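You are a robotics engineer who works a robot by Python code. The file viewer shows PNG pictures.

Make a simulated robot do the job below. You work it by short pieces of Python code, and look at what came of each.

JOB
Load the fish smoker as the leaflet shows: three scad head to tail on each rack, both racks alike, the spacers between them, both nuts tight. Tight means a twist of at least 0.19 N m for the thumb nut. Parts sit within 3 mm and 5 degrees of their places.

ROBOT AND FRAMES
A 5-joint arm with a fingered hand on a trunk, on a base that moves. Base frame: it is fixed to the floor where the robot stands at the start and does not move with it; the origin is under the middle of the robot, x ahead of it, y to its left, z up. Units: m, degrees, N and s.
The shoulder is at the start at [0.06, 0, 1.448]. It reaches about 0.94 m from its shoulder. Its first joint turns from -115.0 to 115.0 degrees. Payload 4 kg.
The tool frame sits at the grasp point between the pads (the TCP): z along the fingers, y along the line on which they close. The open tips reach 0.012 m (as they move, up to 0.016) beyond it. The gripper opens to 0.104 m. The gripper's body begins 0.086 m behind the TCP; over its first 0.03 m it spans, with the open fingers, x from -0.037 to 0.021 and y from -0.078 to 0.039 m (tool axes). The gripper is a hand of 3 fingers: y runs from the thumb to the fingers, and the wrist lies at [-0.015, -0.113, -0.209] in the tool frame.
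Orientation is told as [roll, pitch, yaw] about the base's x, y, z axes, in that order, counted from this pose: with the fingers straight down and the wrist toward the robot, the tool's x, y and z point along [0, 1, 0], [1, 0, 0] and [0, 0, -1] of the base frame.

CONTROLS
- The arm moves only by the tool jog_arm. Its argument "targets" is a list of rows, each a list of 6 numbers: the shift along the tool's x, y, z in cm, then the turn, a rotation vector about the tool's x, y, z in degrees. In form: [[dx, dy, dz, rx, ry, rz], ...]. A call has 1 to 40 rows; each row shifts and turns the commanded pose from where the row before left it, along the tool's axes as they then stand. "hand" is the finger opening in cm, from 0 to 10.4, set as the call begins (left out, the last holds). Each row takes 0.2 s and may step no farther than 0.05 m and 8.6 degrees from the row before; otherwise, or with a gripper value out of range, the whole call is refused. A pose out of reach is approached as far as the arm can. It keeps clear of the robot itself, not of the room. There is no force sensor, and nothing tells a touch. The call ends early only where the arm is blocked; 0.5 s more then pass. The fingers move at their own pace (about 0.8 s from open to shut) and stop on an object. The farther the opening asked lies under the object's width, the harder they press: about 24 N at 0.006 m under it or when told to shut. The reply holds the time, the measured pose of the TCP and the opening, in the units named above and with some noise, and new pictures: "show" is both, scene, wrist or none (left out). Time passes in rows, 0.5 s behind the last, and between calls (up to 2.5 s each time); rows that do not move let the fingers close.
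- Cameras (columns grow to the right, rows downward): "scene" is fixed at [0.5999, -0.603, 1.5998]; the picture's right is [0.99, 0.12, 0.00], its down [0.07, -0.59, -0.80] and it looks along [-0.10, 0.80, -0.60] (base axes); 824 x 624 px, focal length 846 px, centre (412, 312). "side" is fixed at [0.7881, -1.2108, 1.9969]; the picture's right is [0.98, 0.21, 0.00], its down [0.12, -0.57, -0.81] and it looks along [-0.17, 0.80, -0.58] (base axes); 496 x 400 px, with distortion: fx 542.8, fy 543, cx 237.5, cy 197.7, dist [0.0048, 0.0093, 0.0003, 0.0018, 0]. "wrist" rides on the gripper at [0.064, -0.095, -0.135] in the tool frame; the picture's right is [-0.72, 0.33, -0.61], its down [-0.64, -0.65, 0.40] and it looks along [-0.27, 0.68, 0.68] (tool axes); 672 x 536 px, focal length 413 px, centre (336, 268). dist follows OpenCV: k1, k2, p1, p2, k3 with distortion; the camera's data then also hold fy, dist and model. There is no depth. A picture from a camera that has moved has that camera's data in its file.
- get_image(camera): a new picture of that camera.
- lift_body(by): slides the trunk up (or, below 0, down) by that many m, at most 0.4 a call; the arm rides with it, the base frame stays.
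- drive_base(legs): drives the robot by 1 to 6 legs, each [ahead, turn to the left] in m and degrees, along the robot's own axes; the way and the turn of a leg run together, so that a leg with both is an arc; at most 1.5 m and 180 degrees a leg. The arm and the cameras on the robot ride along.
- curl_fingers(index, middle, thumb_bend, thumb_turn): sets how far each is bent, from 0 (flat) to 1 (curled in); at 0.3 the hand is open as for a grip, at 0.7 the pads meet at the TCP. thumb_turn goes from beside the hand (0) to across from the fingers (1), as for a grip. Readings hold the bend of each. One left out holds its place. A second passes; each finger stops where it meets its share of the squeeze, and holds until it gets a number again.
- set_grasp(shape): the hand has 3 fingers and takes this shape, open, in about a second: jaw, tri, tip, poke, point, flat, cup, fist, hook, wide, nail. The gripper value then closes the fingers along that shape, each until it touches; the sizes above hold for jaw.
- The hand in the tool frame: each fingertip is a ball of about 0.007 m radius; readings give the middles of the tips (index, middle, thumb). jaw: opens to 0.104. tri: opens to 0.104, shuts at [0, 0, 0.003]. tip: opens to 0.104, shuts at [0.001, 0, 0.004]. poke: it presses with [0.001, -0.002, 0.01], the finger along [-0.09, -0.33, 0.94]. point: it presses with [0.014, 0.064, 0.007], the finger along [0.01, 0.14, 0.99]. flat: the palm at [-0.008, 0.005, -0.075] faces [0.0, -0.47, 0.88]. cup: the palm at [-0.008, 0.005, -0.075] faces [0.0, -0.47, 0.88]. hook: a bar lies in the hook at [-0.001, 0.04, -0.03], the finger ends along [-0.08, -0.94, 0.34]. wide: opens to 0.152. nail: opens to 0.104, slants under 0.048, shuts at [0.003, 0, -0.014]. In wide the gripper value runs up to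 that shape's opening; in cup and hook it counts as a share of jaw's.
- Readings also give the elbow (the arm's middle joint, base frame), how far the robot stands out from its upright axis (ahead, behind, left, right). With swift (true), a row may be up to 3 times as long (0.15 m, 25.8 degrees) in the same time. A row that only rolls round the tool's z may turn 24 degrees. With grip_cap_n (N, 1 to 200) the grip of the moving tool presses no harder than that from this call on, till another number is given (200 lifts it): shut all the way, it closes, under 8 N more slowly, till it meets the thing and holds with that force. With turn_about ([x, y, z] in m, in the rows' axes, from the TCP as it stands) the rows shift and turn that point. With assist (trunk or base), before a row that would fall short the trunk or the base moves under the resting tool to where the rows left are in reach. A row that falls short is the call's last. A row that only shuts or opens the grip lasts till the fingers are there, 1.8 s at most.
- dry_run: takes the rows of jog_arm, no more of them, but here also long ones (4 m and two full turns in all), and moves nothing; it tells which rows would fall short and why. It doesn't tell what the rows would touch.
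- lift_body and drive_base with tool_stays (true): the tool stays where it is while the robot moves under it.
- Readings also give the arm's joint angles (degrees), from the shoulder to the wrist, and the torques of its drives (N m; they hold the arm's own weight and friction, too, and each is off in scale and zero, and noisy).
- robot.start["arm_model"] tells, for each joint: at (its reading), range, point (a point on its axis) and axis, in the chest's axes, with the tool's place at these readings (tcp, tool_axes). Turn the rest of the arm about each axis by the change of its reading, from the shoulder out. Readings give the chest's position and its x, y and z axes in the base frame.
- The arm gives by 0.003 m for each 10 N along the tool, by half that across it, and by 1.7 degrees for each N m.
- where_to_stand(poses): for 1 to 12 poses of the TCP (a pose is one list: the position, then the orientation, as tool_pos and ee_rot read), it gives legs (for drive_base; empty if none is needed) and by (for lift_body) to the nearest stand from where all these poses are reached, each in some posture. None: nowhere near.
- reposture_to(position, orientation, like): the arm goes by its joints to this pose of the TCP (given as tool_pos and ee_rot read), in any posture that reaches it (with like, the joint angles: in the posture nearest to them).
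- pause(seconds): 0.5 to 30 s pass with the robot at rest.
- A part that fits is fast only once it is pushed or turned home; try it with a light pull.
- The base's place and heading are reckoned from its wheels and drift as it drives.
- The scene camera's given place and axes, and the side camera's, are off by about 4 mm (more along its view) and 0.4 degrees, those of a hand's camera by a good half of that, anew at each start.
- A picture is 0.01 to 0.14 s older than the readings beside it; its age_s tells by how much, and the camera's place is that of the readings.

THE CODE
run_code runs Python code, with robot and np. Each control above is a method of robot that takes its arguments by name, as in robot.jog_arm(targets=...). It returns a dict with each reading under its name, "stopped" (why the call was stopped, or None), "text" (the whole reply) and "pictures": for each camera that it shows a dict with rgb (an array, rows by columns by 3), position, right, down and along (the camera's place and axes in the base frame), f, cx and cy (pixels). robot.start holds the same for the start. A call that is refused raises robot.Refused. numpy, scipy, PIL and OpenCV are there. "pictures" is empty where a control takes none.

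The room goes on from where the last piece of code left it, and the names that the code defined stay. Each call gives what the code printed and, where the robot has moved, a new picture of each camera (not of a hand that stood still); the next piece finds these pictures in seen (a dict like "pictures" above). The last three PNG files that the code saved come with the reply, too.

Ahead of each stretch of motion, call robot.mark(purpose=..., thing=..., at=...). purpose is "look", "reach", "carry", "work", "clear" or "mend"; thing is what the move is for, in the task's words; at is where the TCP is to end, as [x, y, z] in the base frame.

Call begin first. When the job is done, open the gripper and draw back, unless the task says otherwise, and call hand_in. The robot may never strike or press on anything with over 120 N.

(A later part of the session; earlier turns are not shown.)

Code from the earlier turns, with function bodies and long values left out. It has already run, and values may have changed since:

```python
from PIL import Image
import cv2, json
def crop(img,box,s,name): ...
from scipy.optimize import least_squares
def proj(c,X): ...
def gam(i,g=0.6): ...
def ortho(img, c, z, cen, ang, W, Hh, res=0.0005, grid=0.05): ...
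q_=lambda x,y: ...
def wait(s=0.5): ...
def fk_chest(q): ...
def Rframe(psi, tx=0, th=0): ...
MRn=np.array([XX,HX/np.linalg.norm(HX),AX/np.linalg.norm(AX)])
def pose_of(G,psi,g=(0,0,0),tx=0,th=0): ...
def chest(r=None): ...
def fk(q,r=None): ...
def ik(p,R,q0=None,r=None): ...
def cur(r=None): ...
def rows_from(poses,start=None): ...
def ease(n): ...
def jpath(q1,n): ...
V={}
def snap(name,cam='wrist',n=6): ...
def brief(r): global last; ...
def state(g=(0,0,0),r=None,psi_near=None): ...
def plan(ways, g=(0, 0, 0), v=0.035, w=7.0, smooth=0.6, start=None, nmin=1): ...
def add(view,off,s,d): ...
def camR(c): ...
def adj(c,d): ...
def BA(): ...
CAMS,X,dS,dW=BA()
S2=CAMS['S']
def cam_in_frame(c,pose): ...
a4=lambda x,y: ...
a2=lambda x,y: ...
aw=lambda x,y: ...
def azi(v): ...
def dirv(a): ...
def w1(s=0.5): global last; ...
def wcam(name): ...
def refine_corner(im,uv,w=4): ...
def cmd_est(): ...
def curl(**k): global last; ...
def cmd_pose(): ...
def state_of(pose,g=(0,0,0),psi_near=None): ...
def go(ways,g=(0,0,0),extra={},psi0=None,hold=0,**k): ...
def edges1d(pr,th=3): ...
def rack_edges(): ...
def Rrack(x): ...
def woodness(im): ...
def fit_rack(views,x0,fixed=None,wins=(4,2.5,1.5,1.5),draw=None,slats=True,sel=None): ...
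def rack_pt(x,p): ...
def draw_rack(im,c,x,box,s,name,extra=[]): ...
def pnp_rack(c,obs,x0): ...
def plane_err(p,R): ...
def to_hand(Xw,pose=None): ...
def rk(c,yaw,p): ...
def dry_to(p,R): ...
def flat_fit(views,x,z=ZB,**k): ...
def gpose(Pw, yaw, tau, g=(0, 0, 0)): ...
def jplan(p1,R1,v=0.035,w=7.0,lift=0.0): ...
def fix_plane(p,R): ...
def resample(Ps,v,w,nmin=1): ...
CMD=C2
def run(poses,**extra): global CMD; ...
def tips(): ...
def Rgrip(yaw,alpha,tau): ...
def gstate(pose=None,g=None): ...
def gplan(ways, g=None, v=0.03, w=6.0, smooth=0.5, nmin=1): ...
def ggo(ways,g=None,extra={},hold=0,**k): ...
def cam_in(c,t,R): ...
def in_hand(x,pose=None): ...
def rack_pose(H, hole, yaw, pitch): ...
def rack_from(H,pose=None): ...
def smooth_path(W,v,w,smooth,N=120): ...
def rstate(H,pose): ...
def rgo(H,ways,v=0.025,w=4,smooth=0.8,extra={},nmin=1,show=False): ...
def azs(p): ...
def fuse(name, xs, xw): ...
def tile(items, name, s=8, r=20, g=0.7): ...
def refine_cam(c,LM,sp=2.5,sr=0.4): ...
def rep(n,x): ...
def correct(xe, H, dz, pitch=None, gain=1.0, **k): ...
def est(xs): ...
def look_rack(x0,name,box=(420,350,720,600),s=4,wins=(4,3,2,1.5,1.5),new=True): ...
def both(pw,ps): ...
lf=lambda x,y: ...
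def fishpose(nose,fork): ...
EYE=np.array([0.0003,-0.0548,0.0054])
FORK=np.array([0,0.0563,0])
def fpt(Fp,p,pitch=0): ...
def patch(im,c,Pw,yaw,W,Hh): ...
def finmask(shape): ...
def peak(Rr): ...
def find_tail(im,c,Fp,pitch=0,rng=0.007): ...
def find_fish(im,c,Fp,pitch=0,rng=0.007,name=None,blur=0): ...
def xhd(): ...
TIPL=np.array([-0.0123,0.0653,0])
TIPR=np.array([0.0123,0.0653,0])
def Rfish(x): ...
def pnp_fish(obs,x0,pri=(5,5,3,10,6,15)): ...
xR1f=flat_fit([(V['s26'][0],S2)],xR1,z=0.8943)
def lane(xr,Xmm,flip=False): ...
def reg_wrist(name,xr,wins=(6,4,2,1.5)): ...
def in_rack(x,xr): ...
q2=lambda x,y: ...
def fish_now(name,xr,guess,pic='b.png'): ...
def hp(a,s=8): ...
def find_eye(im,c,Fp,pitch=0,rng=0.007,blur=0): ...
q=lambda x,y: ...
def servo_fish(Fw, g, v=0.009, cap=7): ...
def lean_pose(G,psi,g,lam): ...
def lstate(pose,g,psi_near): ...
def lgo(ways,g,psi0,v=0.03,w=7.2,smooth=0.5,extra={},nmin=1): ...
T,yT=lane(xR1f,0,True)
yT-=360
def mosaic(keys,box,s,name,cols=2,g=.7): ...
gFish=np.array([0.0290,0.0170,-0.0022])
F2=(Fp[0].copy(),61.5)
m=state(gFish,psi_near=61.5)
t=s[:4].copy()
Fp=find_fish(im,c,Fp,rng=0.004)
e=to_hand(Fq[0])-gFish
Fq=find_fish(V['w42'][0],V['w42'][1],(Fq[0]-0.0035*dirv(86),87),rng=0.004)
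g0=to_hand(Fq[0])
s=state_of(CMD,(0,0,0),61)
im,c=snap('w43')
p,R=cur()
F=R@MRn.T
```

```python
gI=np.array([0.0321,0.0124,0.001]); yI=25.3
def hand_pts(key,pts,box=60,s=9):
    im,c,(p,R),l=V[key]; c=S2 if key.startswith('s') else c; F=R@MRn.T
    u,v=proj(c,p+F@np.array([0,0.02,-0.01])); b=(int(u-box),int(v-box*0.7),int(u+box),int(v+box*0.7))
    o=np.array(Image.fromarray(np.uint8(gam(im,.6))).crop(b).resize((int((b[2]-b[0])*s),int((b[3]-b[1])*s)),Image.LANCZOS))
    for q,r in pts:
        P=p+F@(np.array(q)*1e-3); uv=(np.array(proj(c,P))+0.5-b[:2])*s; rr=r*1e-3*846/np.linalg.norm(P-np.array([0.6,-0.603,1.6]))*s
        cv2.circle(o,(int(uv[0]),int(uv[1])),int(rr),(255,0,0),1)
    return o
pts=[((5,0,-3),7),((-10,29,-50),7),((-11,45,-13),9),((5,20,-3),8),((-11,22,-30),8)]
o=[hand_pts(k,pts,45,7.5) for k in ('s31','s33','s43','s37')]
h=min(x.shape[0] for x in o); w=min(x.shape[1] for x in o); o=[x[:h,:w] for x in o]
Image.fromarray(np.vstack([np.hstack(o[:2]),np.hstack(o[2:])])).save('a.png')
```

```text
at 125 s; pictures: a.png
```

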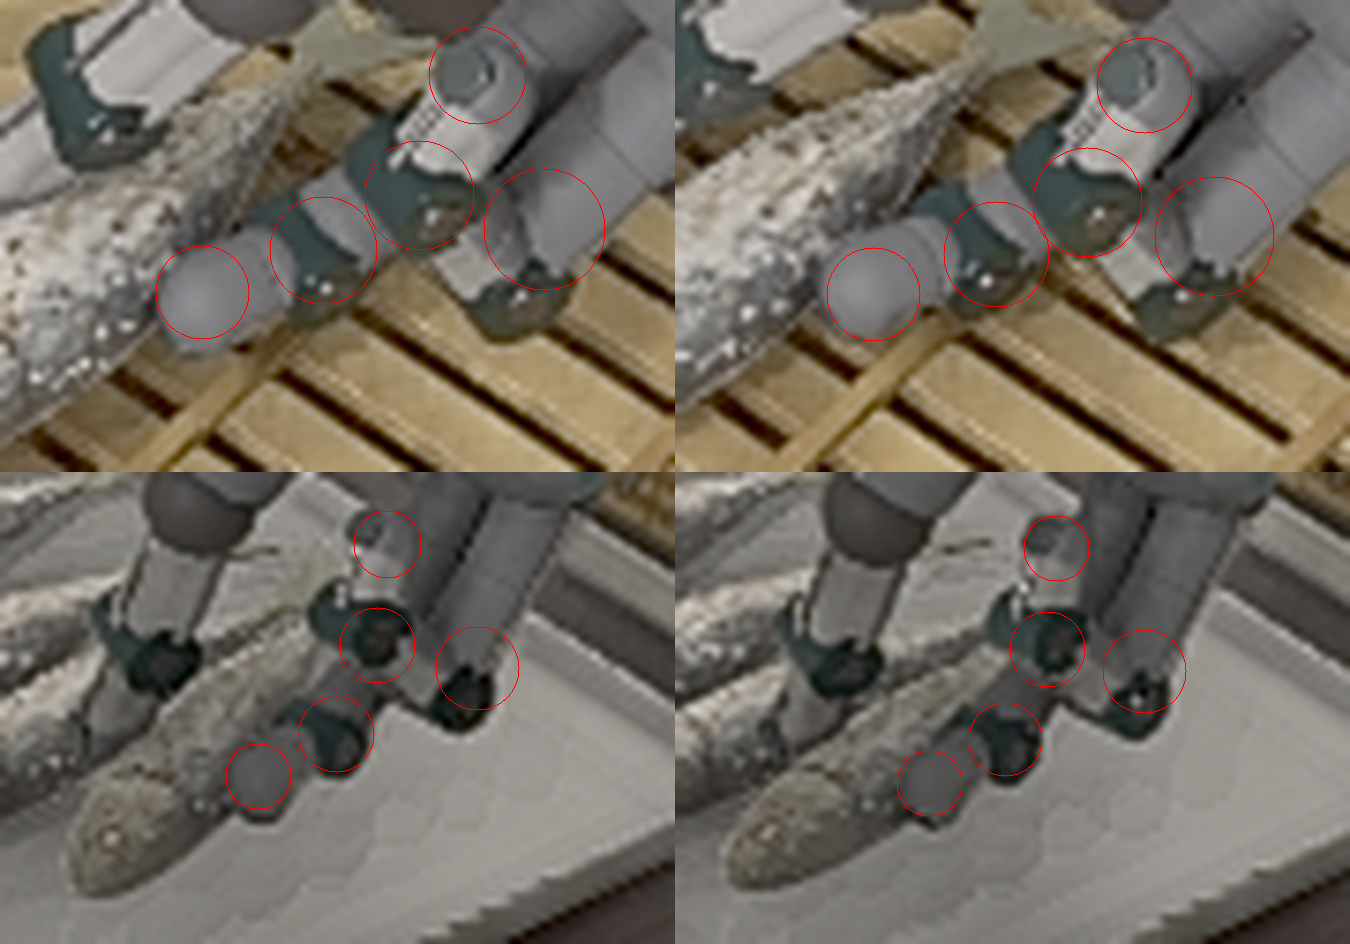

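```python
SHO=np.array([0.158,-0.076])
def pol(r,az,z): return [SHO[0]+r*np.cos(np.radians(az)),SHO[1]+r*np.sin(np.radians(az)),z]
s=lstate(CMD,gI,57); print(s, azs(s[:3]), np.linalg.norm(s[:2]-SHO), azs(T), np.linalg.norm(T[:2]-SHO))
psiT=yT-yI
ways=[pol(0.510,90,0.925)+[48,0], pol(0.50,72,0.965)+[0,0], pol(0.50,45,0.985)+[-70,2], pol(0.515,22,0.99)+[-128,6], [T[0]-0.003,T[1]+0.005,0.985,psiT,9],[T[0],T[1],0.95,psiT,9],[T[0],T[1],T[2]+0.013,psiT,9]]
D=smooth_path([lstate(CMD,gI,57)]+ways,0.03,7.2,0.5,N=200)
poses=resample([lean_pose(a[:3],a[3],gI,a[4]) for a in D],0.03,7.2,1); print(len(poses))
# clearance of fish and knuckles from the posts and the rod
fp=[gI+np.array([np.sin(np.radians(yI)),np.cos(np.radians(yI)),0])*d for d in np.linspace(-0.066,0.066,12)]+[np.array(q)*1e-3 for q in ((-11,37,-10),(5,0,0),(5,20,-3),(35,-11,-8),(-11,55,-35),(-11,65,-60))]
for nm,P,zt in (('pL',X['pL'],0.9535),('pR',X['pR'],0.9535),('rod',np.array([0.75,0.16]),1.04)):
    dm=1
    for a in D:
        p,R=lean_pose(a[:3],a[3],gI,a[4]); F=R@MRn.T
        for q in fp:
            w=p+F@q; dm=min(dm,np.hypot(np.linalg.norm(w[:2]-P[:2]),max(0,w[2]-zt)))
    print(nm,round(dm*1000,1))
```

```text
[ 0.1264  0.4373  0.8785 57.6398 -0.    ] 93.71821399103109 0.5142637669293713 7.670428981587703 0.5460837744082527
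35
pL 37.9
pR 76.4
rod 69.7
at 125 s; pictures: none, as the robot has not moved
```

```python
lgo(ways,gI,57)
im,c=snap('w44'); ims,_=snap('s44','scene')
p,R=cur(); F=R@MRn.T; G=p+F@gI; print(G.round(4))
u,v=proj(S2,G); crop(gam(ims,.7),(int(u-110),int(v-90),int(u+110),int(v+70)),6,'a.png')
```

```text
t 132.5 stopped None pos [0.6942, 0.0315, 0.9054] rot [-2.8, 28.2, -154.2] q [3.7, 49.4, 0.0, 88.7, 0.0, 51.0, 164.8] tq [-0.12, -15.29, -0.67, -6.48, 0.01, 0.1, -0.01]
  bend [0.73, 1.0, 0.7, 0.79] xhd [[5.0, 0.5, 1.5], [-10.1, 28.8, -49.8], [35.1, -11.4, -8.2]]
  lstate [   0.6978   -0.0027    0.9049 -152.6831    9.1097] want [   0.6991   -0.0025    0.9048 -152.6797    9.    ]
[ 0.6978 -0.0027  0.9049]
at 132 s; pictures: scene, wrist, side, a.png
```

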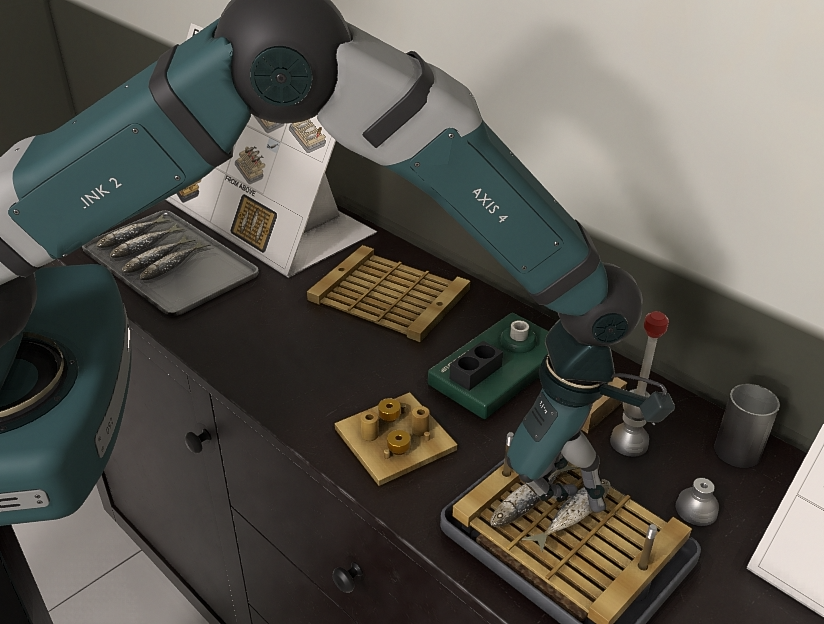

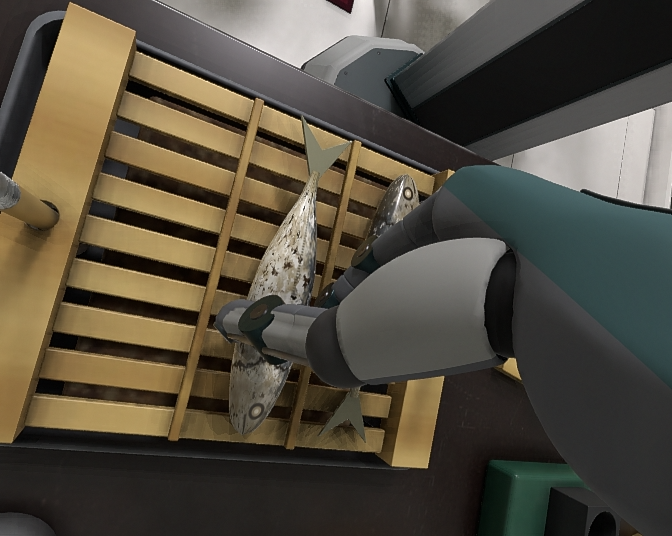

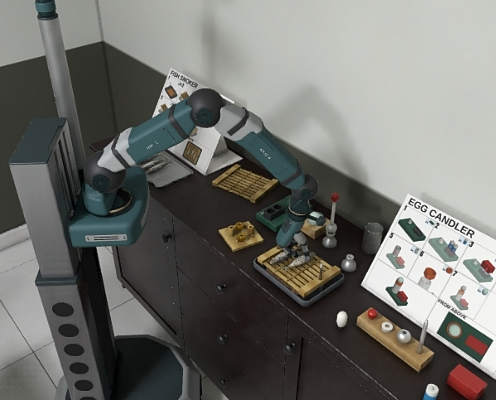

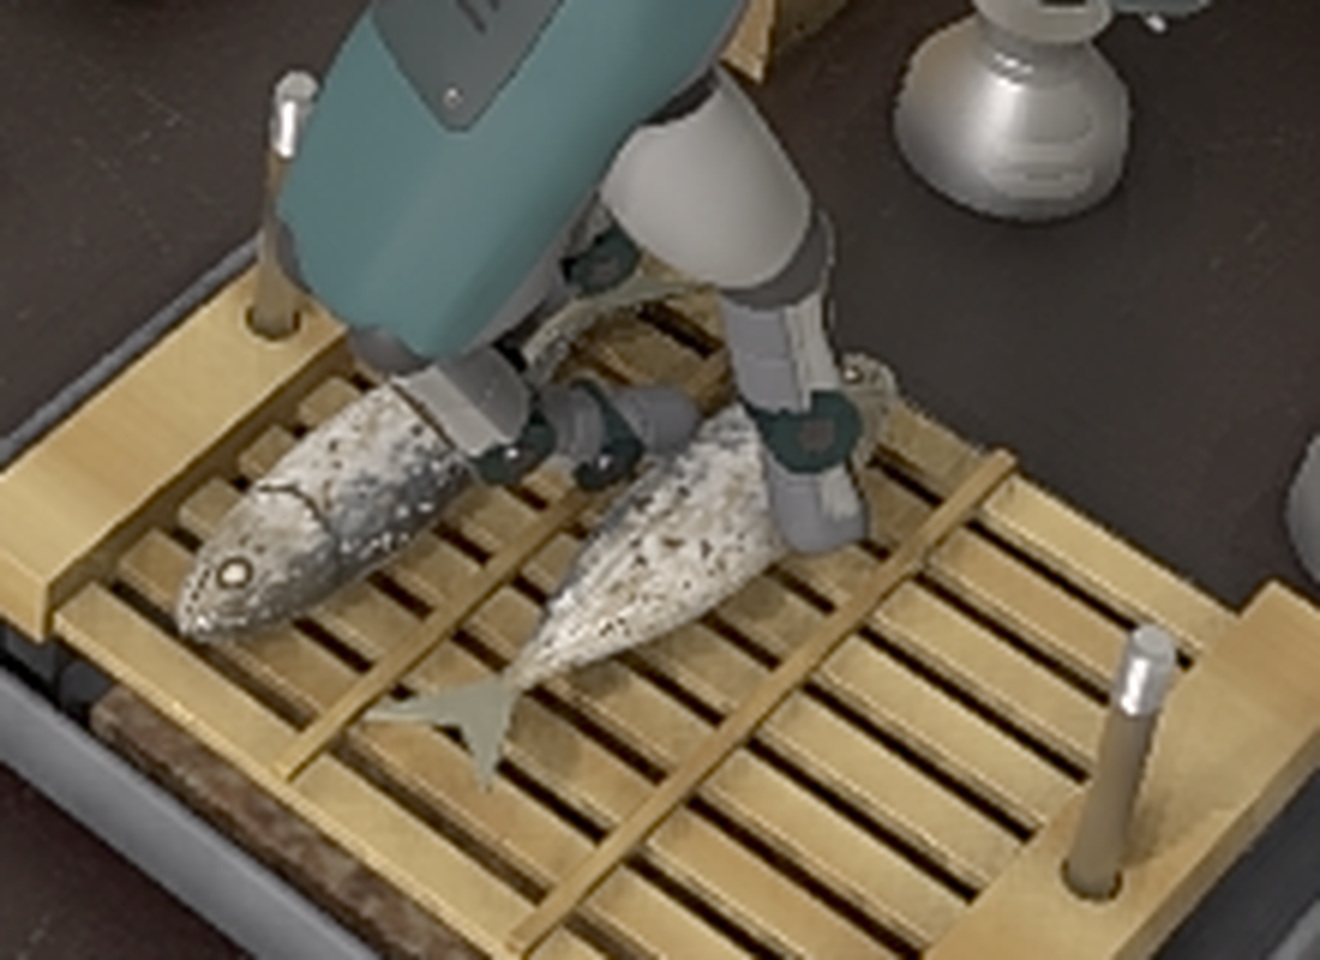

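```python
cw=reg_wrist('w44',xR1f)
o=np.array([int(u-110),int(v-90)])
sp=lambda a,b:o+np.array([a,b])/6-0.5
print(EYE,FORK,TIPL,TIPR)
Fz=find_fish(im,cw,(G,yT),pitch=0,rng=0.005)
for pit in(-6,6):
    Fz=find_fish(im,cw,(G,yT),pitch=pit,rng=0.005,name='b.png'); print(pit,in_rack(np.r_[Fz[0],Fz[1],0,0],xR1f))
```

```text
rack fit n [13] med 0.11
 rack seen by wrist, diff [-0.51  4.69  2.69  0.13  0.    0.  ]
[ 0.0007 -0.0538  0.0054] [0.     0.0563 0.    ] [-0.0123  0.0653  0.    ] [0.0123 0.0653 0.    ]
fish [ 0.6952 -0.005   0.9049] -130.2 scores 0.35 0.93 len 107.5 of 105.9
fish [ 0.6926 -0.0075  0.9049] -131.32 scores 0.5 0.92 len 105.4 of 105.9
-6 (array([-2.2, -7.9, 13.1]), np.float64(-3.9), array([0., 0.]))
fish [ 0.6961 -0.0037  0.9049] -128.45 scores 0.35 0.91 len 107.0 of 105.9
6 (array([-1.7, -2.7, 13.1]), np.float64(-1.1), array([0., 0.]))
at 132 s; pictures: b.png
```

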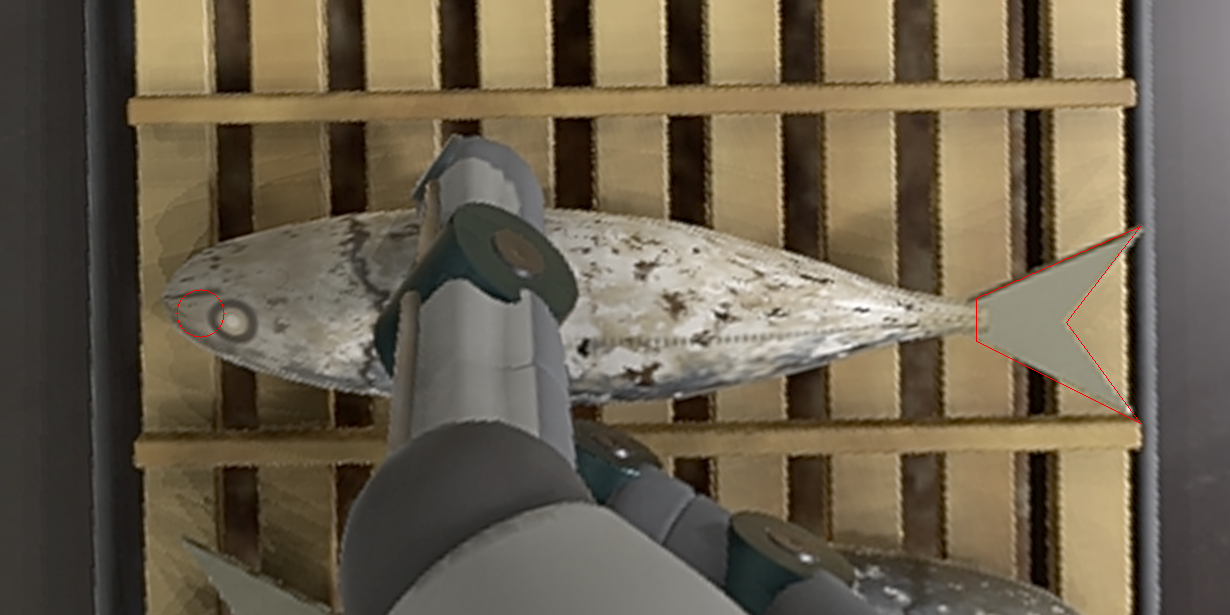

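```python
c0=wcam('w44')
xw=fit_rack([(im,c0)],xR1f,wins=(10,8,6,4,2,1.5),fixed=np.array([0,0,0,0,1,1],bool)); print(((xw-xR1f)*[1e3,1e3,1e3,1,1,1]).round(2))
tile([(im,(256.5,411)),(im,(323,149.5)),(im,(302.5,115)),(im,(351,142)),(ims,sp(850,374)),(ims,sp(455,728)),(ims,sp(365,714)),(ims,sp(487,790))],'c.png',s=8,r=20)
```

```text
rack fit n [100] med 0.18
[-6.01  0.21  0.68  0.21 -0.    0.  ]
at 132 s; pictures: c.png
```

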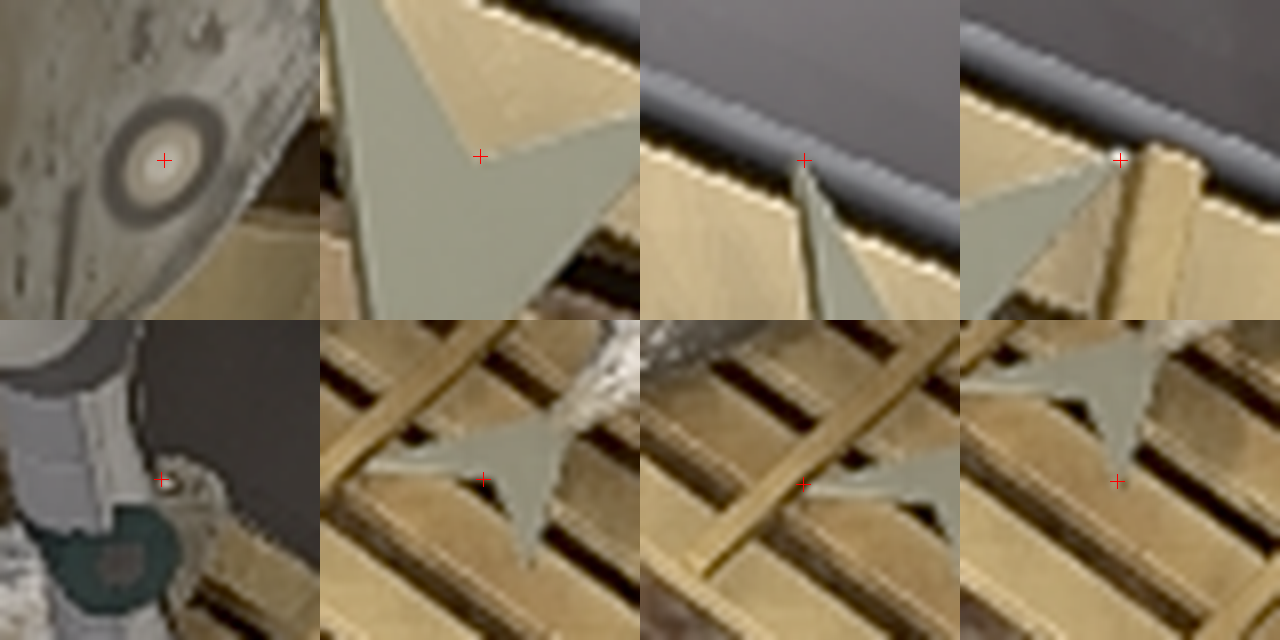

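```python
def reg_wrist(name,xr,wins=(11,9,7,5,3,2,1.5),x0=None):
    c=wcam(name); xw=fit_rack([(V[name][0],c)],xr if x0 is None else x0,wins=wins,fixed=np.array([0,0,0,0,1,1],bool)); print(' rack seen by wrist, diff',((xw-xr)*[1e3,1e3,1e3,1,1,1]).round(2))
    Q=Rrack(xr)@Rrack(xw).T; o=dict(c); o['position']=xr[:3]+Q@(c['position']-xw[:3])
    for k in['right','down','along']: o[k]=Q@c[k]
    return o
cw=reg_wrist('w44',xR1f)
draw_rack(im,cw,xR1f,(0,0,672,536),2,'a.png')
sp=lambda a,b:o+np.array([a,b])/6
obs=[(cw,EYE,np.array([256.6,411.2]),.5),(cw,FORK,np.array([322.5,150.2]),.5),(cw,TIPL,np.array([301.8,114.5]),.7),(cw,TIPR,np.array([351.2,141.5]),.7),
     (S2,EYE,sp(850,374),.6),(S2,FORK,sp(455,726),.5),(S2,TIPR,sp(365,714),.8),(S2,TIPL,sp(487,790),.8)]
x6=pnp_fish(obs,np.r_[G,yT,6,0]); print(x6.round(4),in_rack(x6,xR1f))
```

```text
rack fit n [100] med 0.18
 rack seen by wrist, diff [-6.01  0.21  0.68  0.21 -0.    0.  ]
res [-1.   0.  -1.4 -2.4  0.7  2.6 -0.9 -0.  -2.6 -1.7 -0.5 -2.1 -0.6 -0.7 -2.1 -0.6]
[   0.6979   -0.0011    0.9015 -129.3187    1.9804    6.1516] (array([-1.8,  0.4,  9.7]), np.float64(-1.9), array([2. , 6.2]))
at 132 s; pictures: a.png
```

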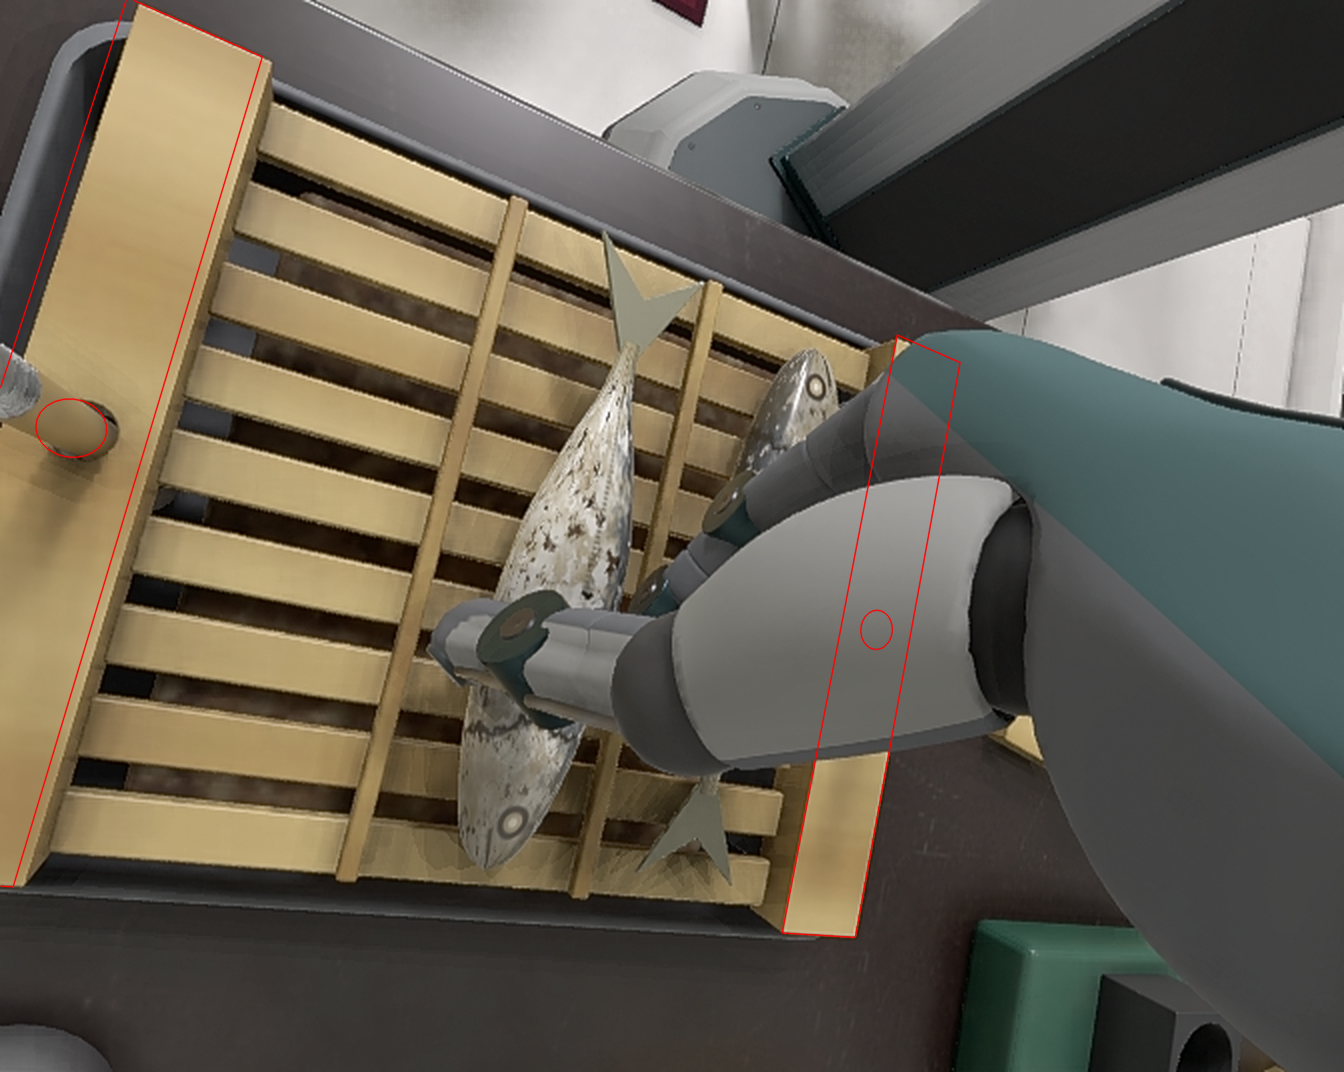

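```python
def move_cam(c,xw,xr):
    Q=Rrack(xr)@Rrack(xw).T; o=dict(c); o['position']=xr[:3]+Q@(c['position']-xw[:3])
    for k in['right','down','along']: o[k]=Q@c[k]
    return o
def rack_from_corners(c,cs,x0):
    sc=np.array([1e-3]*3+[1]*3)
    s=least_squares(lambda y:np.r_[np.concatenate([proj(c,rack_pt(x0+y*sc,q))-np.array(uv) for q,uv in cs]),y*0.05],np.zeros(6)); print('corner res',s.fun[:-6].round(1),s.x.round(2)); return x0+s.x*sc
cs=[((98.5,-76,0),(68.5,1.5)),((76.5,-76,0),(136,30.5)),((76.5,76,0),(12.5,443)),((-76.5,-76,0),(448.5,168)),((-76.5,76,0),(391.5,466.5)),((-98.5,76,0),(428.5,468.5))]
xw=rack_from_corners(c0,cs,xR1f)
xw=fit_rack([(im,c0)],xw,wins=(2.5,2,1.5)); print(((xw-xR1f)*[1e3,1e3,1e3,1,1,1]).round(2))
cw=move_cam(c0,xw,xR1f); DREV=xw-xR1f
draw_rack(im,cw,xR1f,(0,0,672,536),2,'a.png')
obs=[(cw if c_ is not S2 else S2,a,b,d) for c_,a,b,d in obs]
x6=pnp_fish(obs,np.r_[G,yT,6,0]); print(x6.round(4),in_rack(x6,xR1f))
xs=fit_rack([(ims,S2)],xR1f,fixed=np.array([0,0,1,0,1,1],bool)); print(((xs-xR1f)*[1e3,1e3,1e3,1,1,1]).round(2))
```

```text
corner res [ 0.2 -0.1 -0.5  0.4 -0.6 -0.1  0.8  1.1  0.7 -0.7 -0.1 -0.5] [-7.15  1.01 -0.14  0.16 -0.22  0.06]
rack fit n [107] med 0.14
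[-7.42  1.56  0.36 -0.01 -0.83 -0.16]
res [-0.2 -0.1 -0.1 -2.2  1.8  2.7  0.   0.2 -0.5 -0.5  2.3  0.2  1.2  0.7 -0.3  1.1]
[   0.6992   -0.0024    0.9019 -129.1547    1.852     5.4195] (array([-0. ,  0.1, 10.1]), np.float64(-1.8), array([1.9, 5.4]))
rack fit n [161] med 0.12
[-0.13 -0.1  -0.    0.08 -0.    0.  ]
at 132 s; pictures: a.png
```

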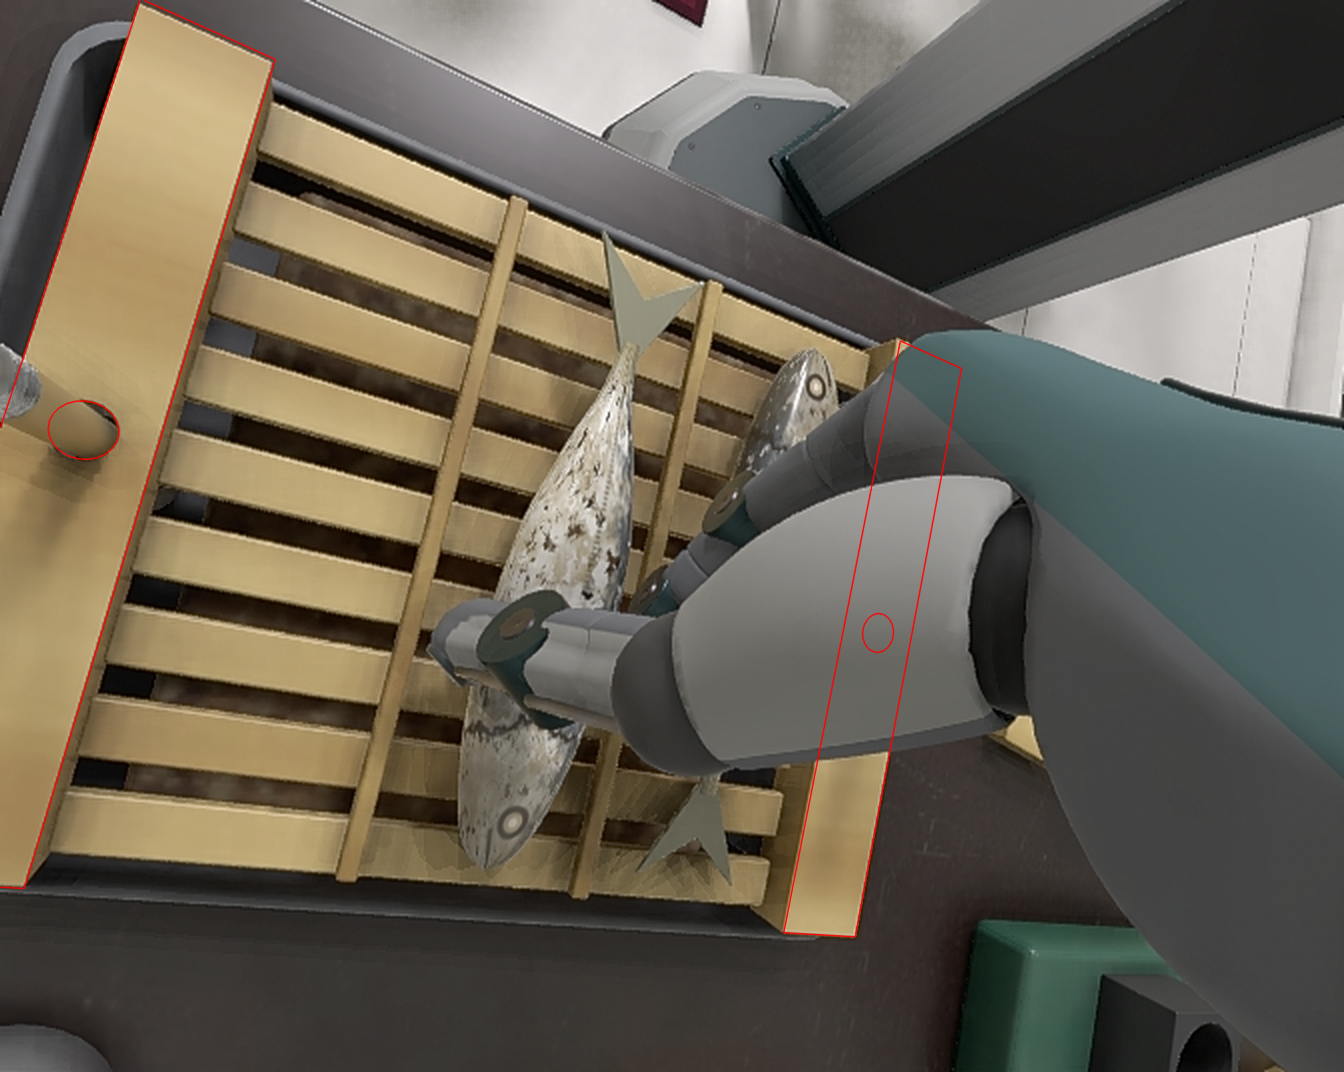

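```python
uX=dirv(xR1f[3]); uY=dirv(xR1f[3]+90)
s=lstate(CMD,gI,psiT); t=s.copy(); t[:3]+=-0.0012*uX; t[2]-=0.0102; t[3]+=3.5
lgo([t],gI,psiT,v=0.005)
im,c=snap('w45'); ims,_=snap('s45','scene')
def reg2(name,xr,d):
    c=wcam(name); xw=fit_rack([(V[name][0],c)],xr+d,wins=(5,3,2,1.5)); print(' diff',((xw-xr)*[1e3,1e3,1e3,1,1,1]).round(2)); return move_cam(c,xw,xr)
cw=reg2('w45',xR1f,DREV)
Fz=find_fish(im,cw,(T,yT+1.5),pitch=1,rng=0.005,name='b.png'); print(in_rack(np.r_[Fz[0],Fz[1],0,0],xR1f))
crop(gam(ims,.7),(int(u-110),int(v-90),int(u+110),int(v+70)),6,'a.png')
```

```text
t 133.5 stopped None pos [0.6934, 0.0326, 0.8979] rot [-3.2, 28.5, -151.2] q [3.9, 49.8, 0.0, 89.5, 0.0, 49.6, 161.2] tq [-0.31, -13.73, -0.49, -4.77, 0.02, 0.1, -0.07]
  bend [0.73, 1.0, 0.7, 0.79] xhd [[4.1, 0.3, -0.3], [-10.1, 28.8, -49.8], [35.1, -11.4, -8.2]]
  lstate [   0.6989   -0.0014    0.8972 -149.4676    8.9146] want [   0.6982   -0.0018    0.8946 -149.1794    9.    ]
rack fit n [109] med 0.18
 diff [-6.01  1.2  -0.16 -0.06 -0.81 -0.01]
fish [ 0.6976 -0.0009  0.8918] -126.47 scores 0.8 0.92 len 106.6 of 105.9
(array([-2.2,  0.3,  0. ]), np.float64(0.9), array([0., 0.]))
at 133 s; pictures: scene, wrist, side, b.png, a.png
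```

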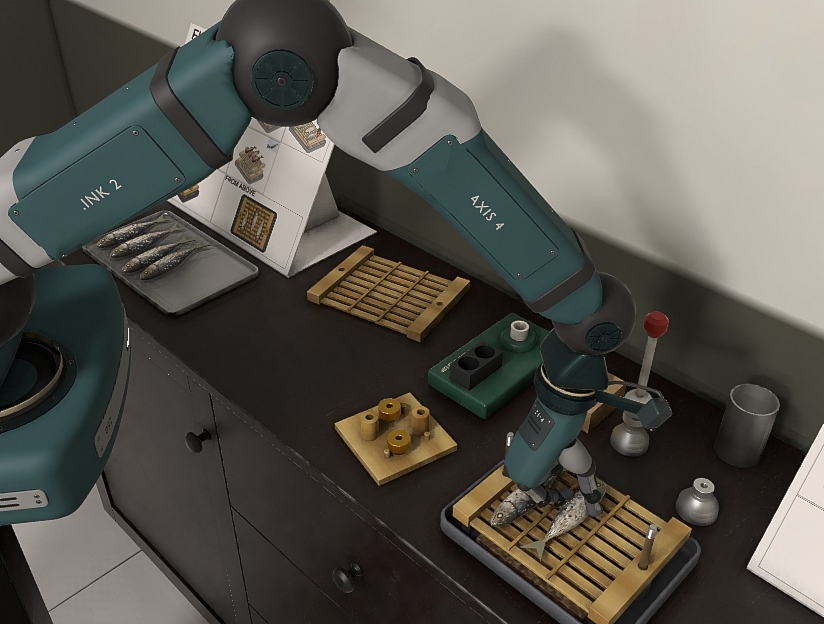

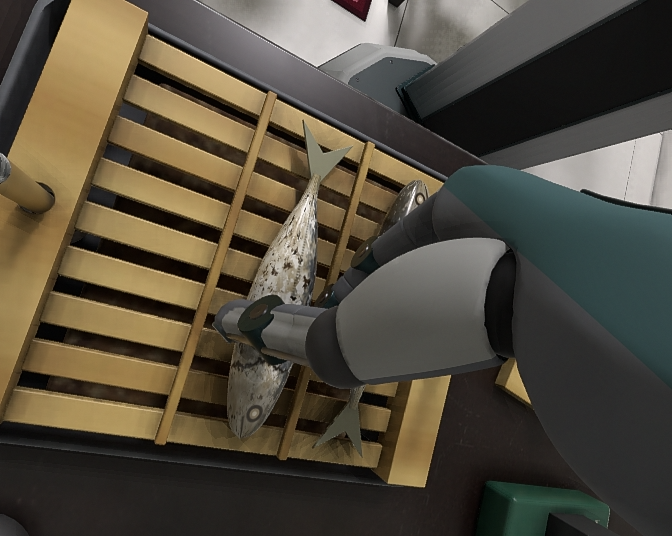

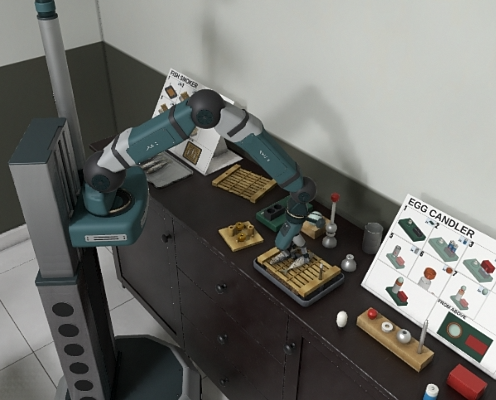

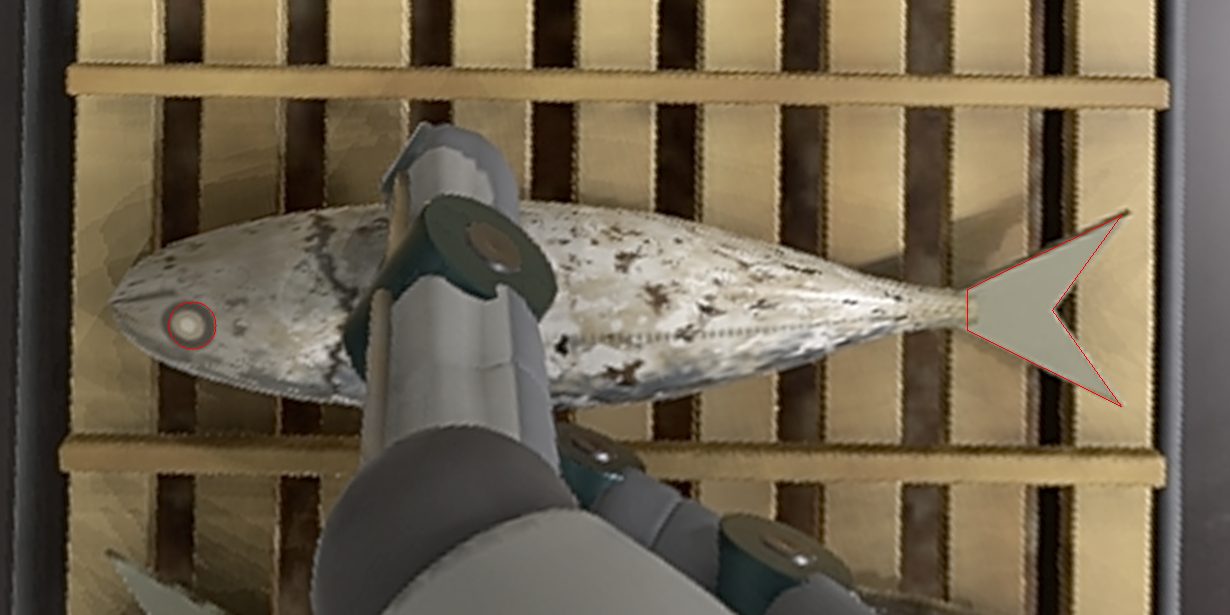

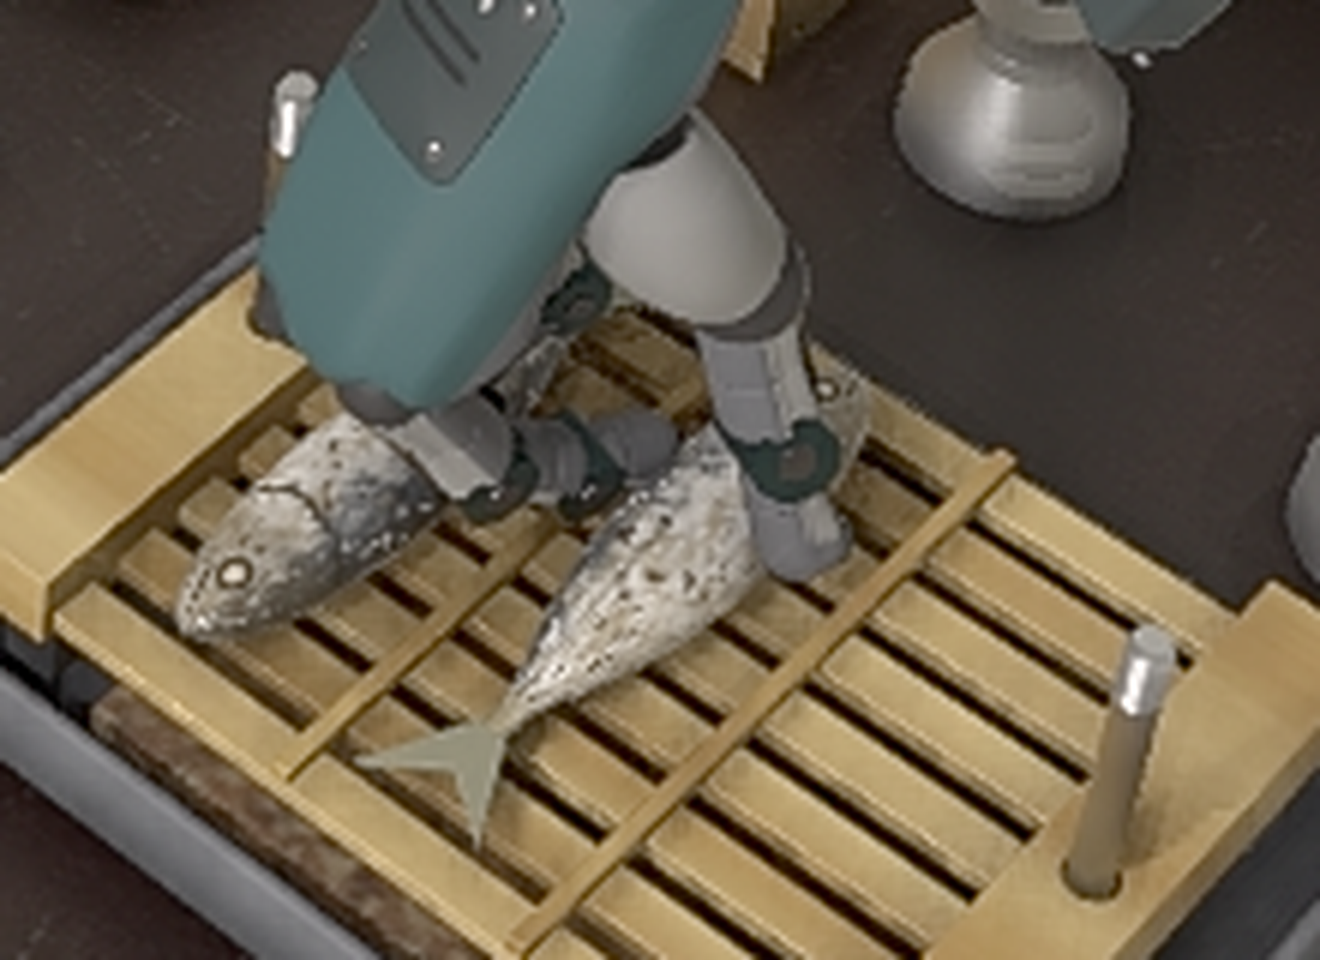

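```python
robot.mark(purpose='clear',thing='scad 2',at=[0.69,0.03,0.98])
curl(thumb_bend=0.62,thumb_turn=0.73)
im,c=snap('w46'); ims,_=snap('s46','scene')
cw=reg2('w46',xR1f,DREV)
Fz=find_fish(im,cw,(T,yT),pitch=0,rng=0.005,name='b.png'); print(in_rack(np.r_[Fz[0],Fz[1],0,0],xR1f))
crop(gam(ims,.7),(int(u-110),int(v-90),int(u+110),int(v+70)),6,'a.png')
```

```text
curl {'thumb_bend': 0.62, 'thumb_turn': 0.73} 
 134.5 [0.73, 1.0, 0.54, 0.73] [[4.7, 0.1, -1.2], [-10.1, 28.8, -49.8], [42.6, -17.7, -17.6]] 0.0288 None
rack fit n [107] med 0.15
 diff [-6.41  1.32  0.5  -0.02 -0.7  -0.21]
fish [ 0.699  -0.0025  0.8918] -128.16 scores 0.8 0.91 len 106.5 of 105.9
(array([-0.1, -0.1,  0. ]), np.float64(-0.8), array([0., 0.]))
at 135 s; pictures: scene, wrist, side, b.png, a.png
```

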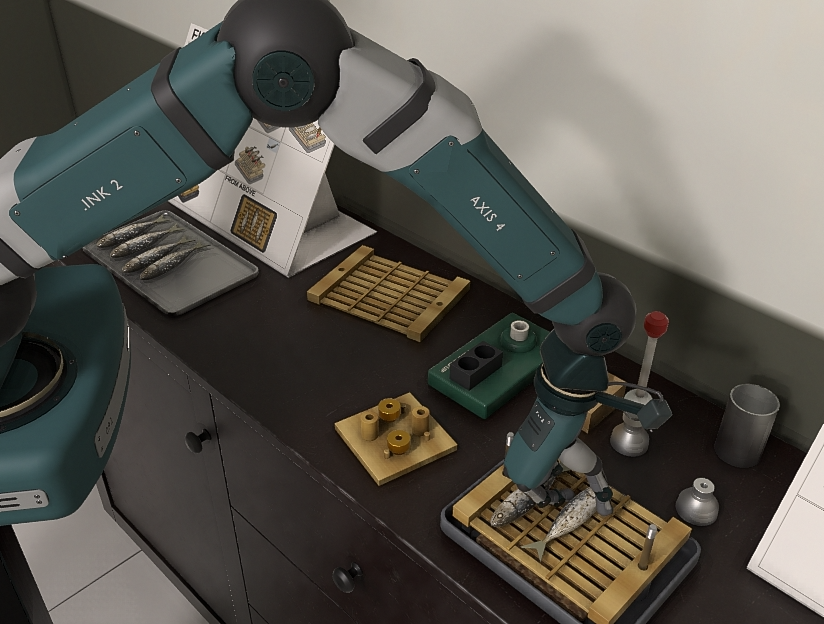

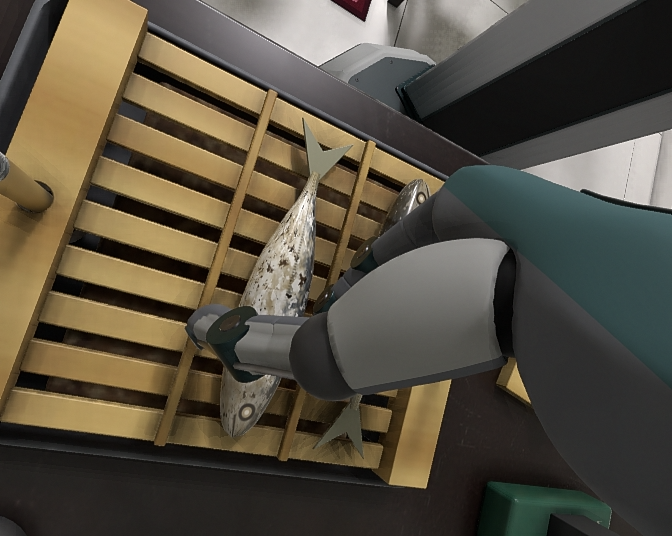

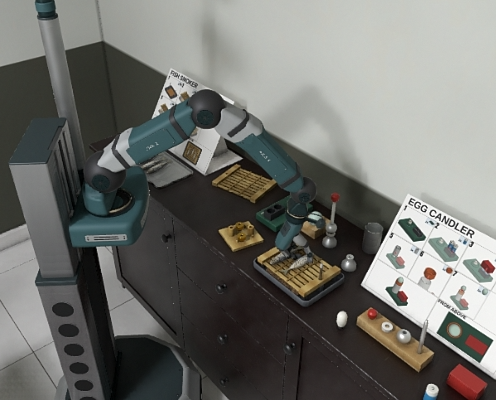

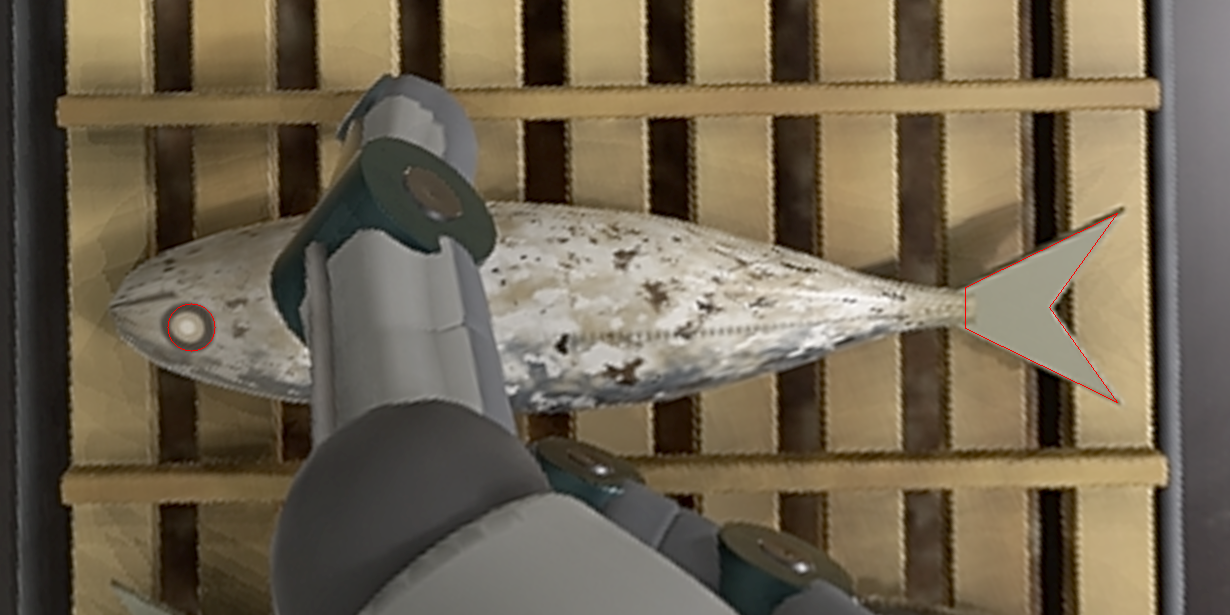

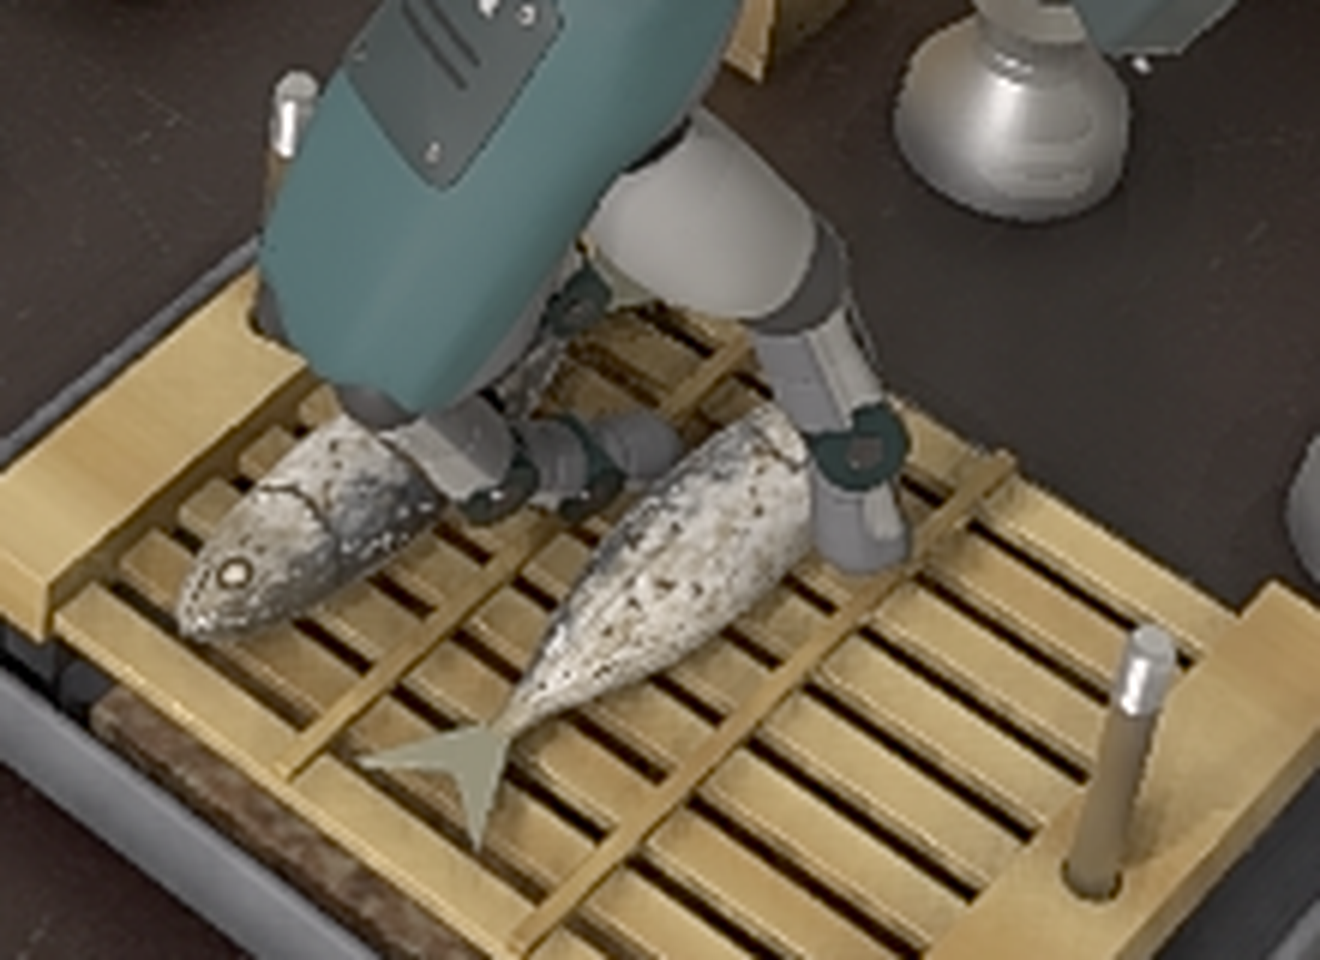

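```python
ims,_=snap('s46b','scene',10)
o,g_=ortho(ims,S2,0.860,np.array([0.05,0.50]),-38,0.34,0.22,res=0.00026); Image.fromarray(gam(o,.7)).save('a.png')
for k in ('w26','w27','w34'):
    pass
o,g_=ortho(V['w34'][0],wcam('w34'),0.860,np.array([0.05,0.50]),-38,0.34,0.22,res=0.00026); Image.fromarray(gam(o,.7)).save('b.png')
```

```text
at 135 s; pictures: a.png, b.png
```

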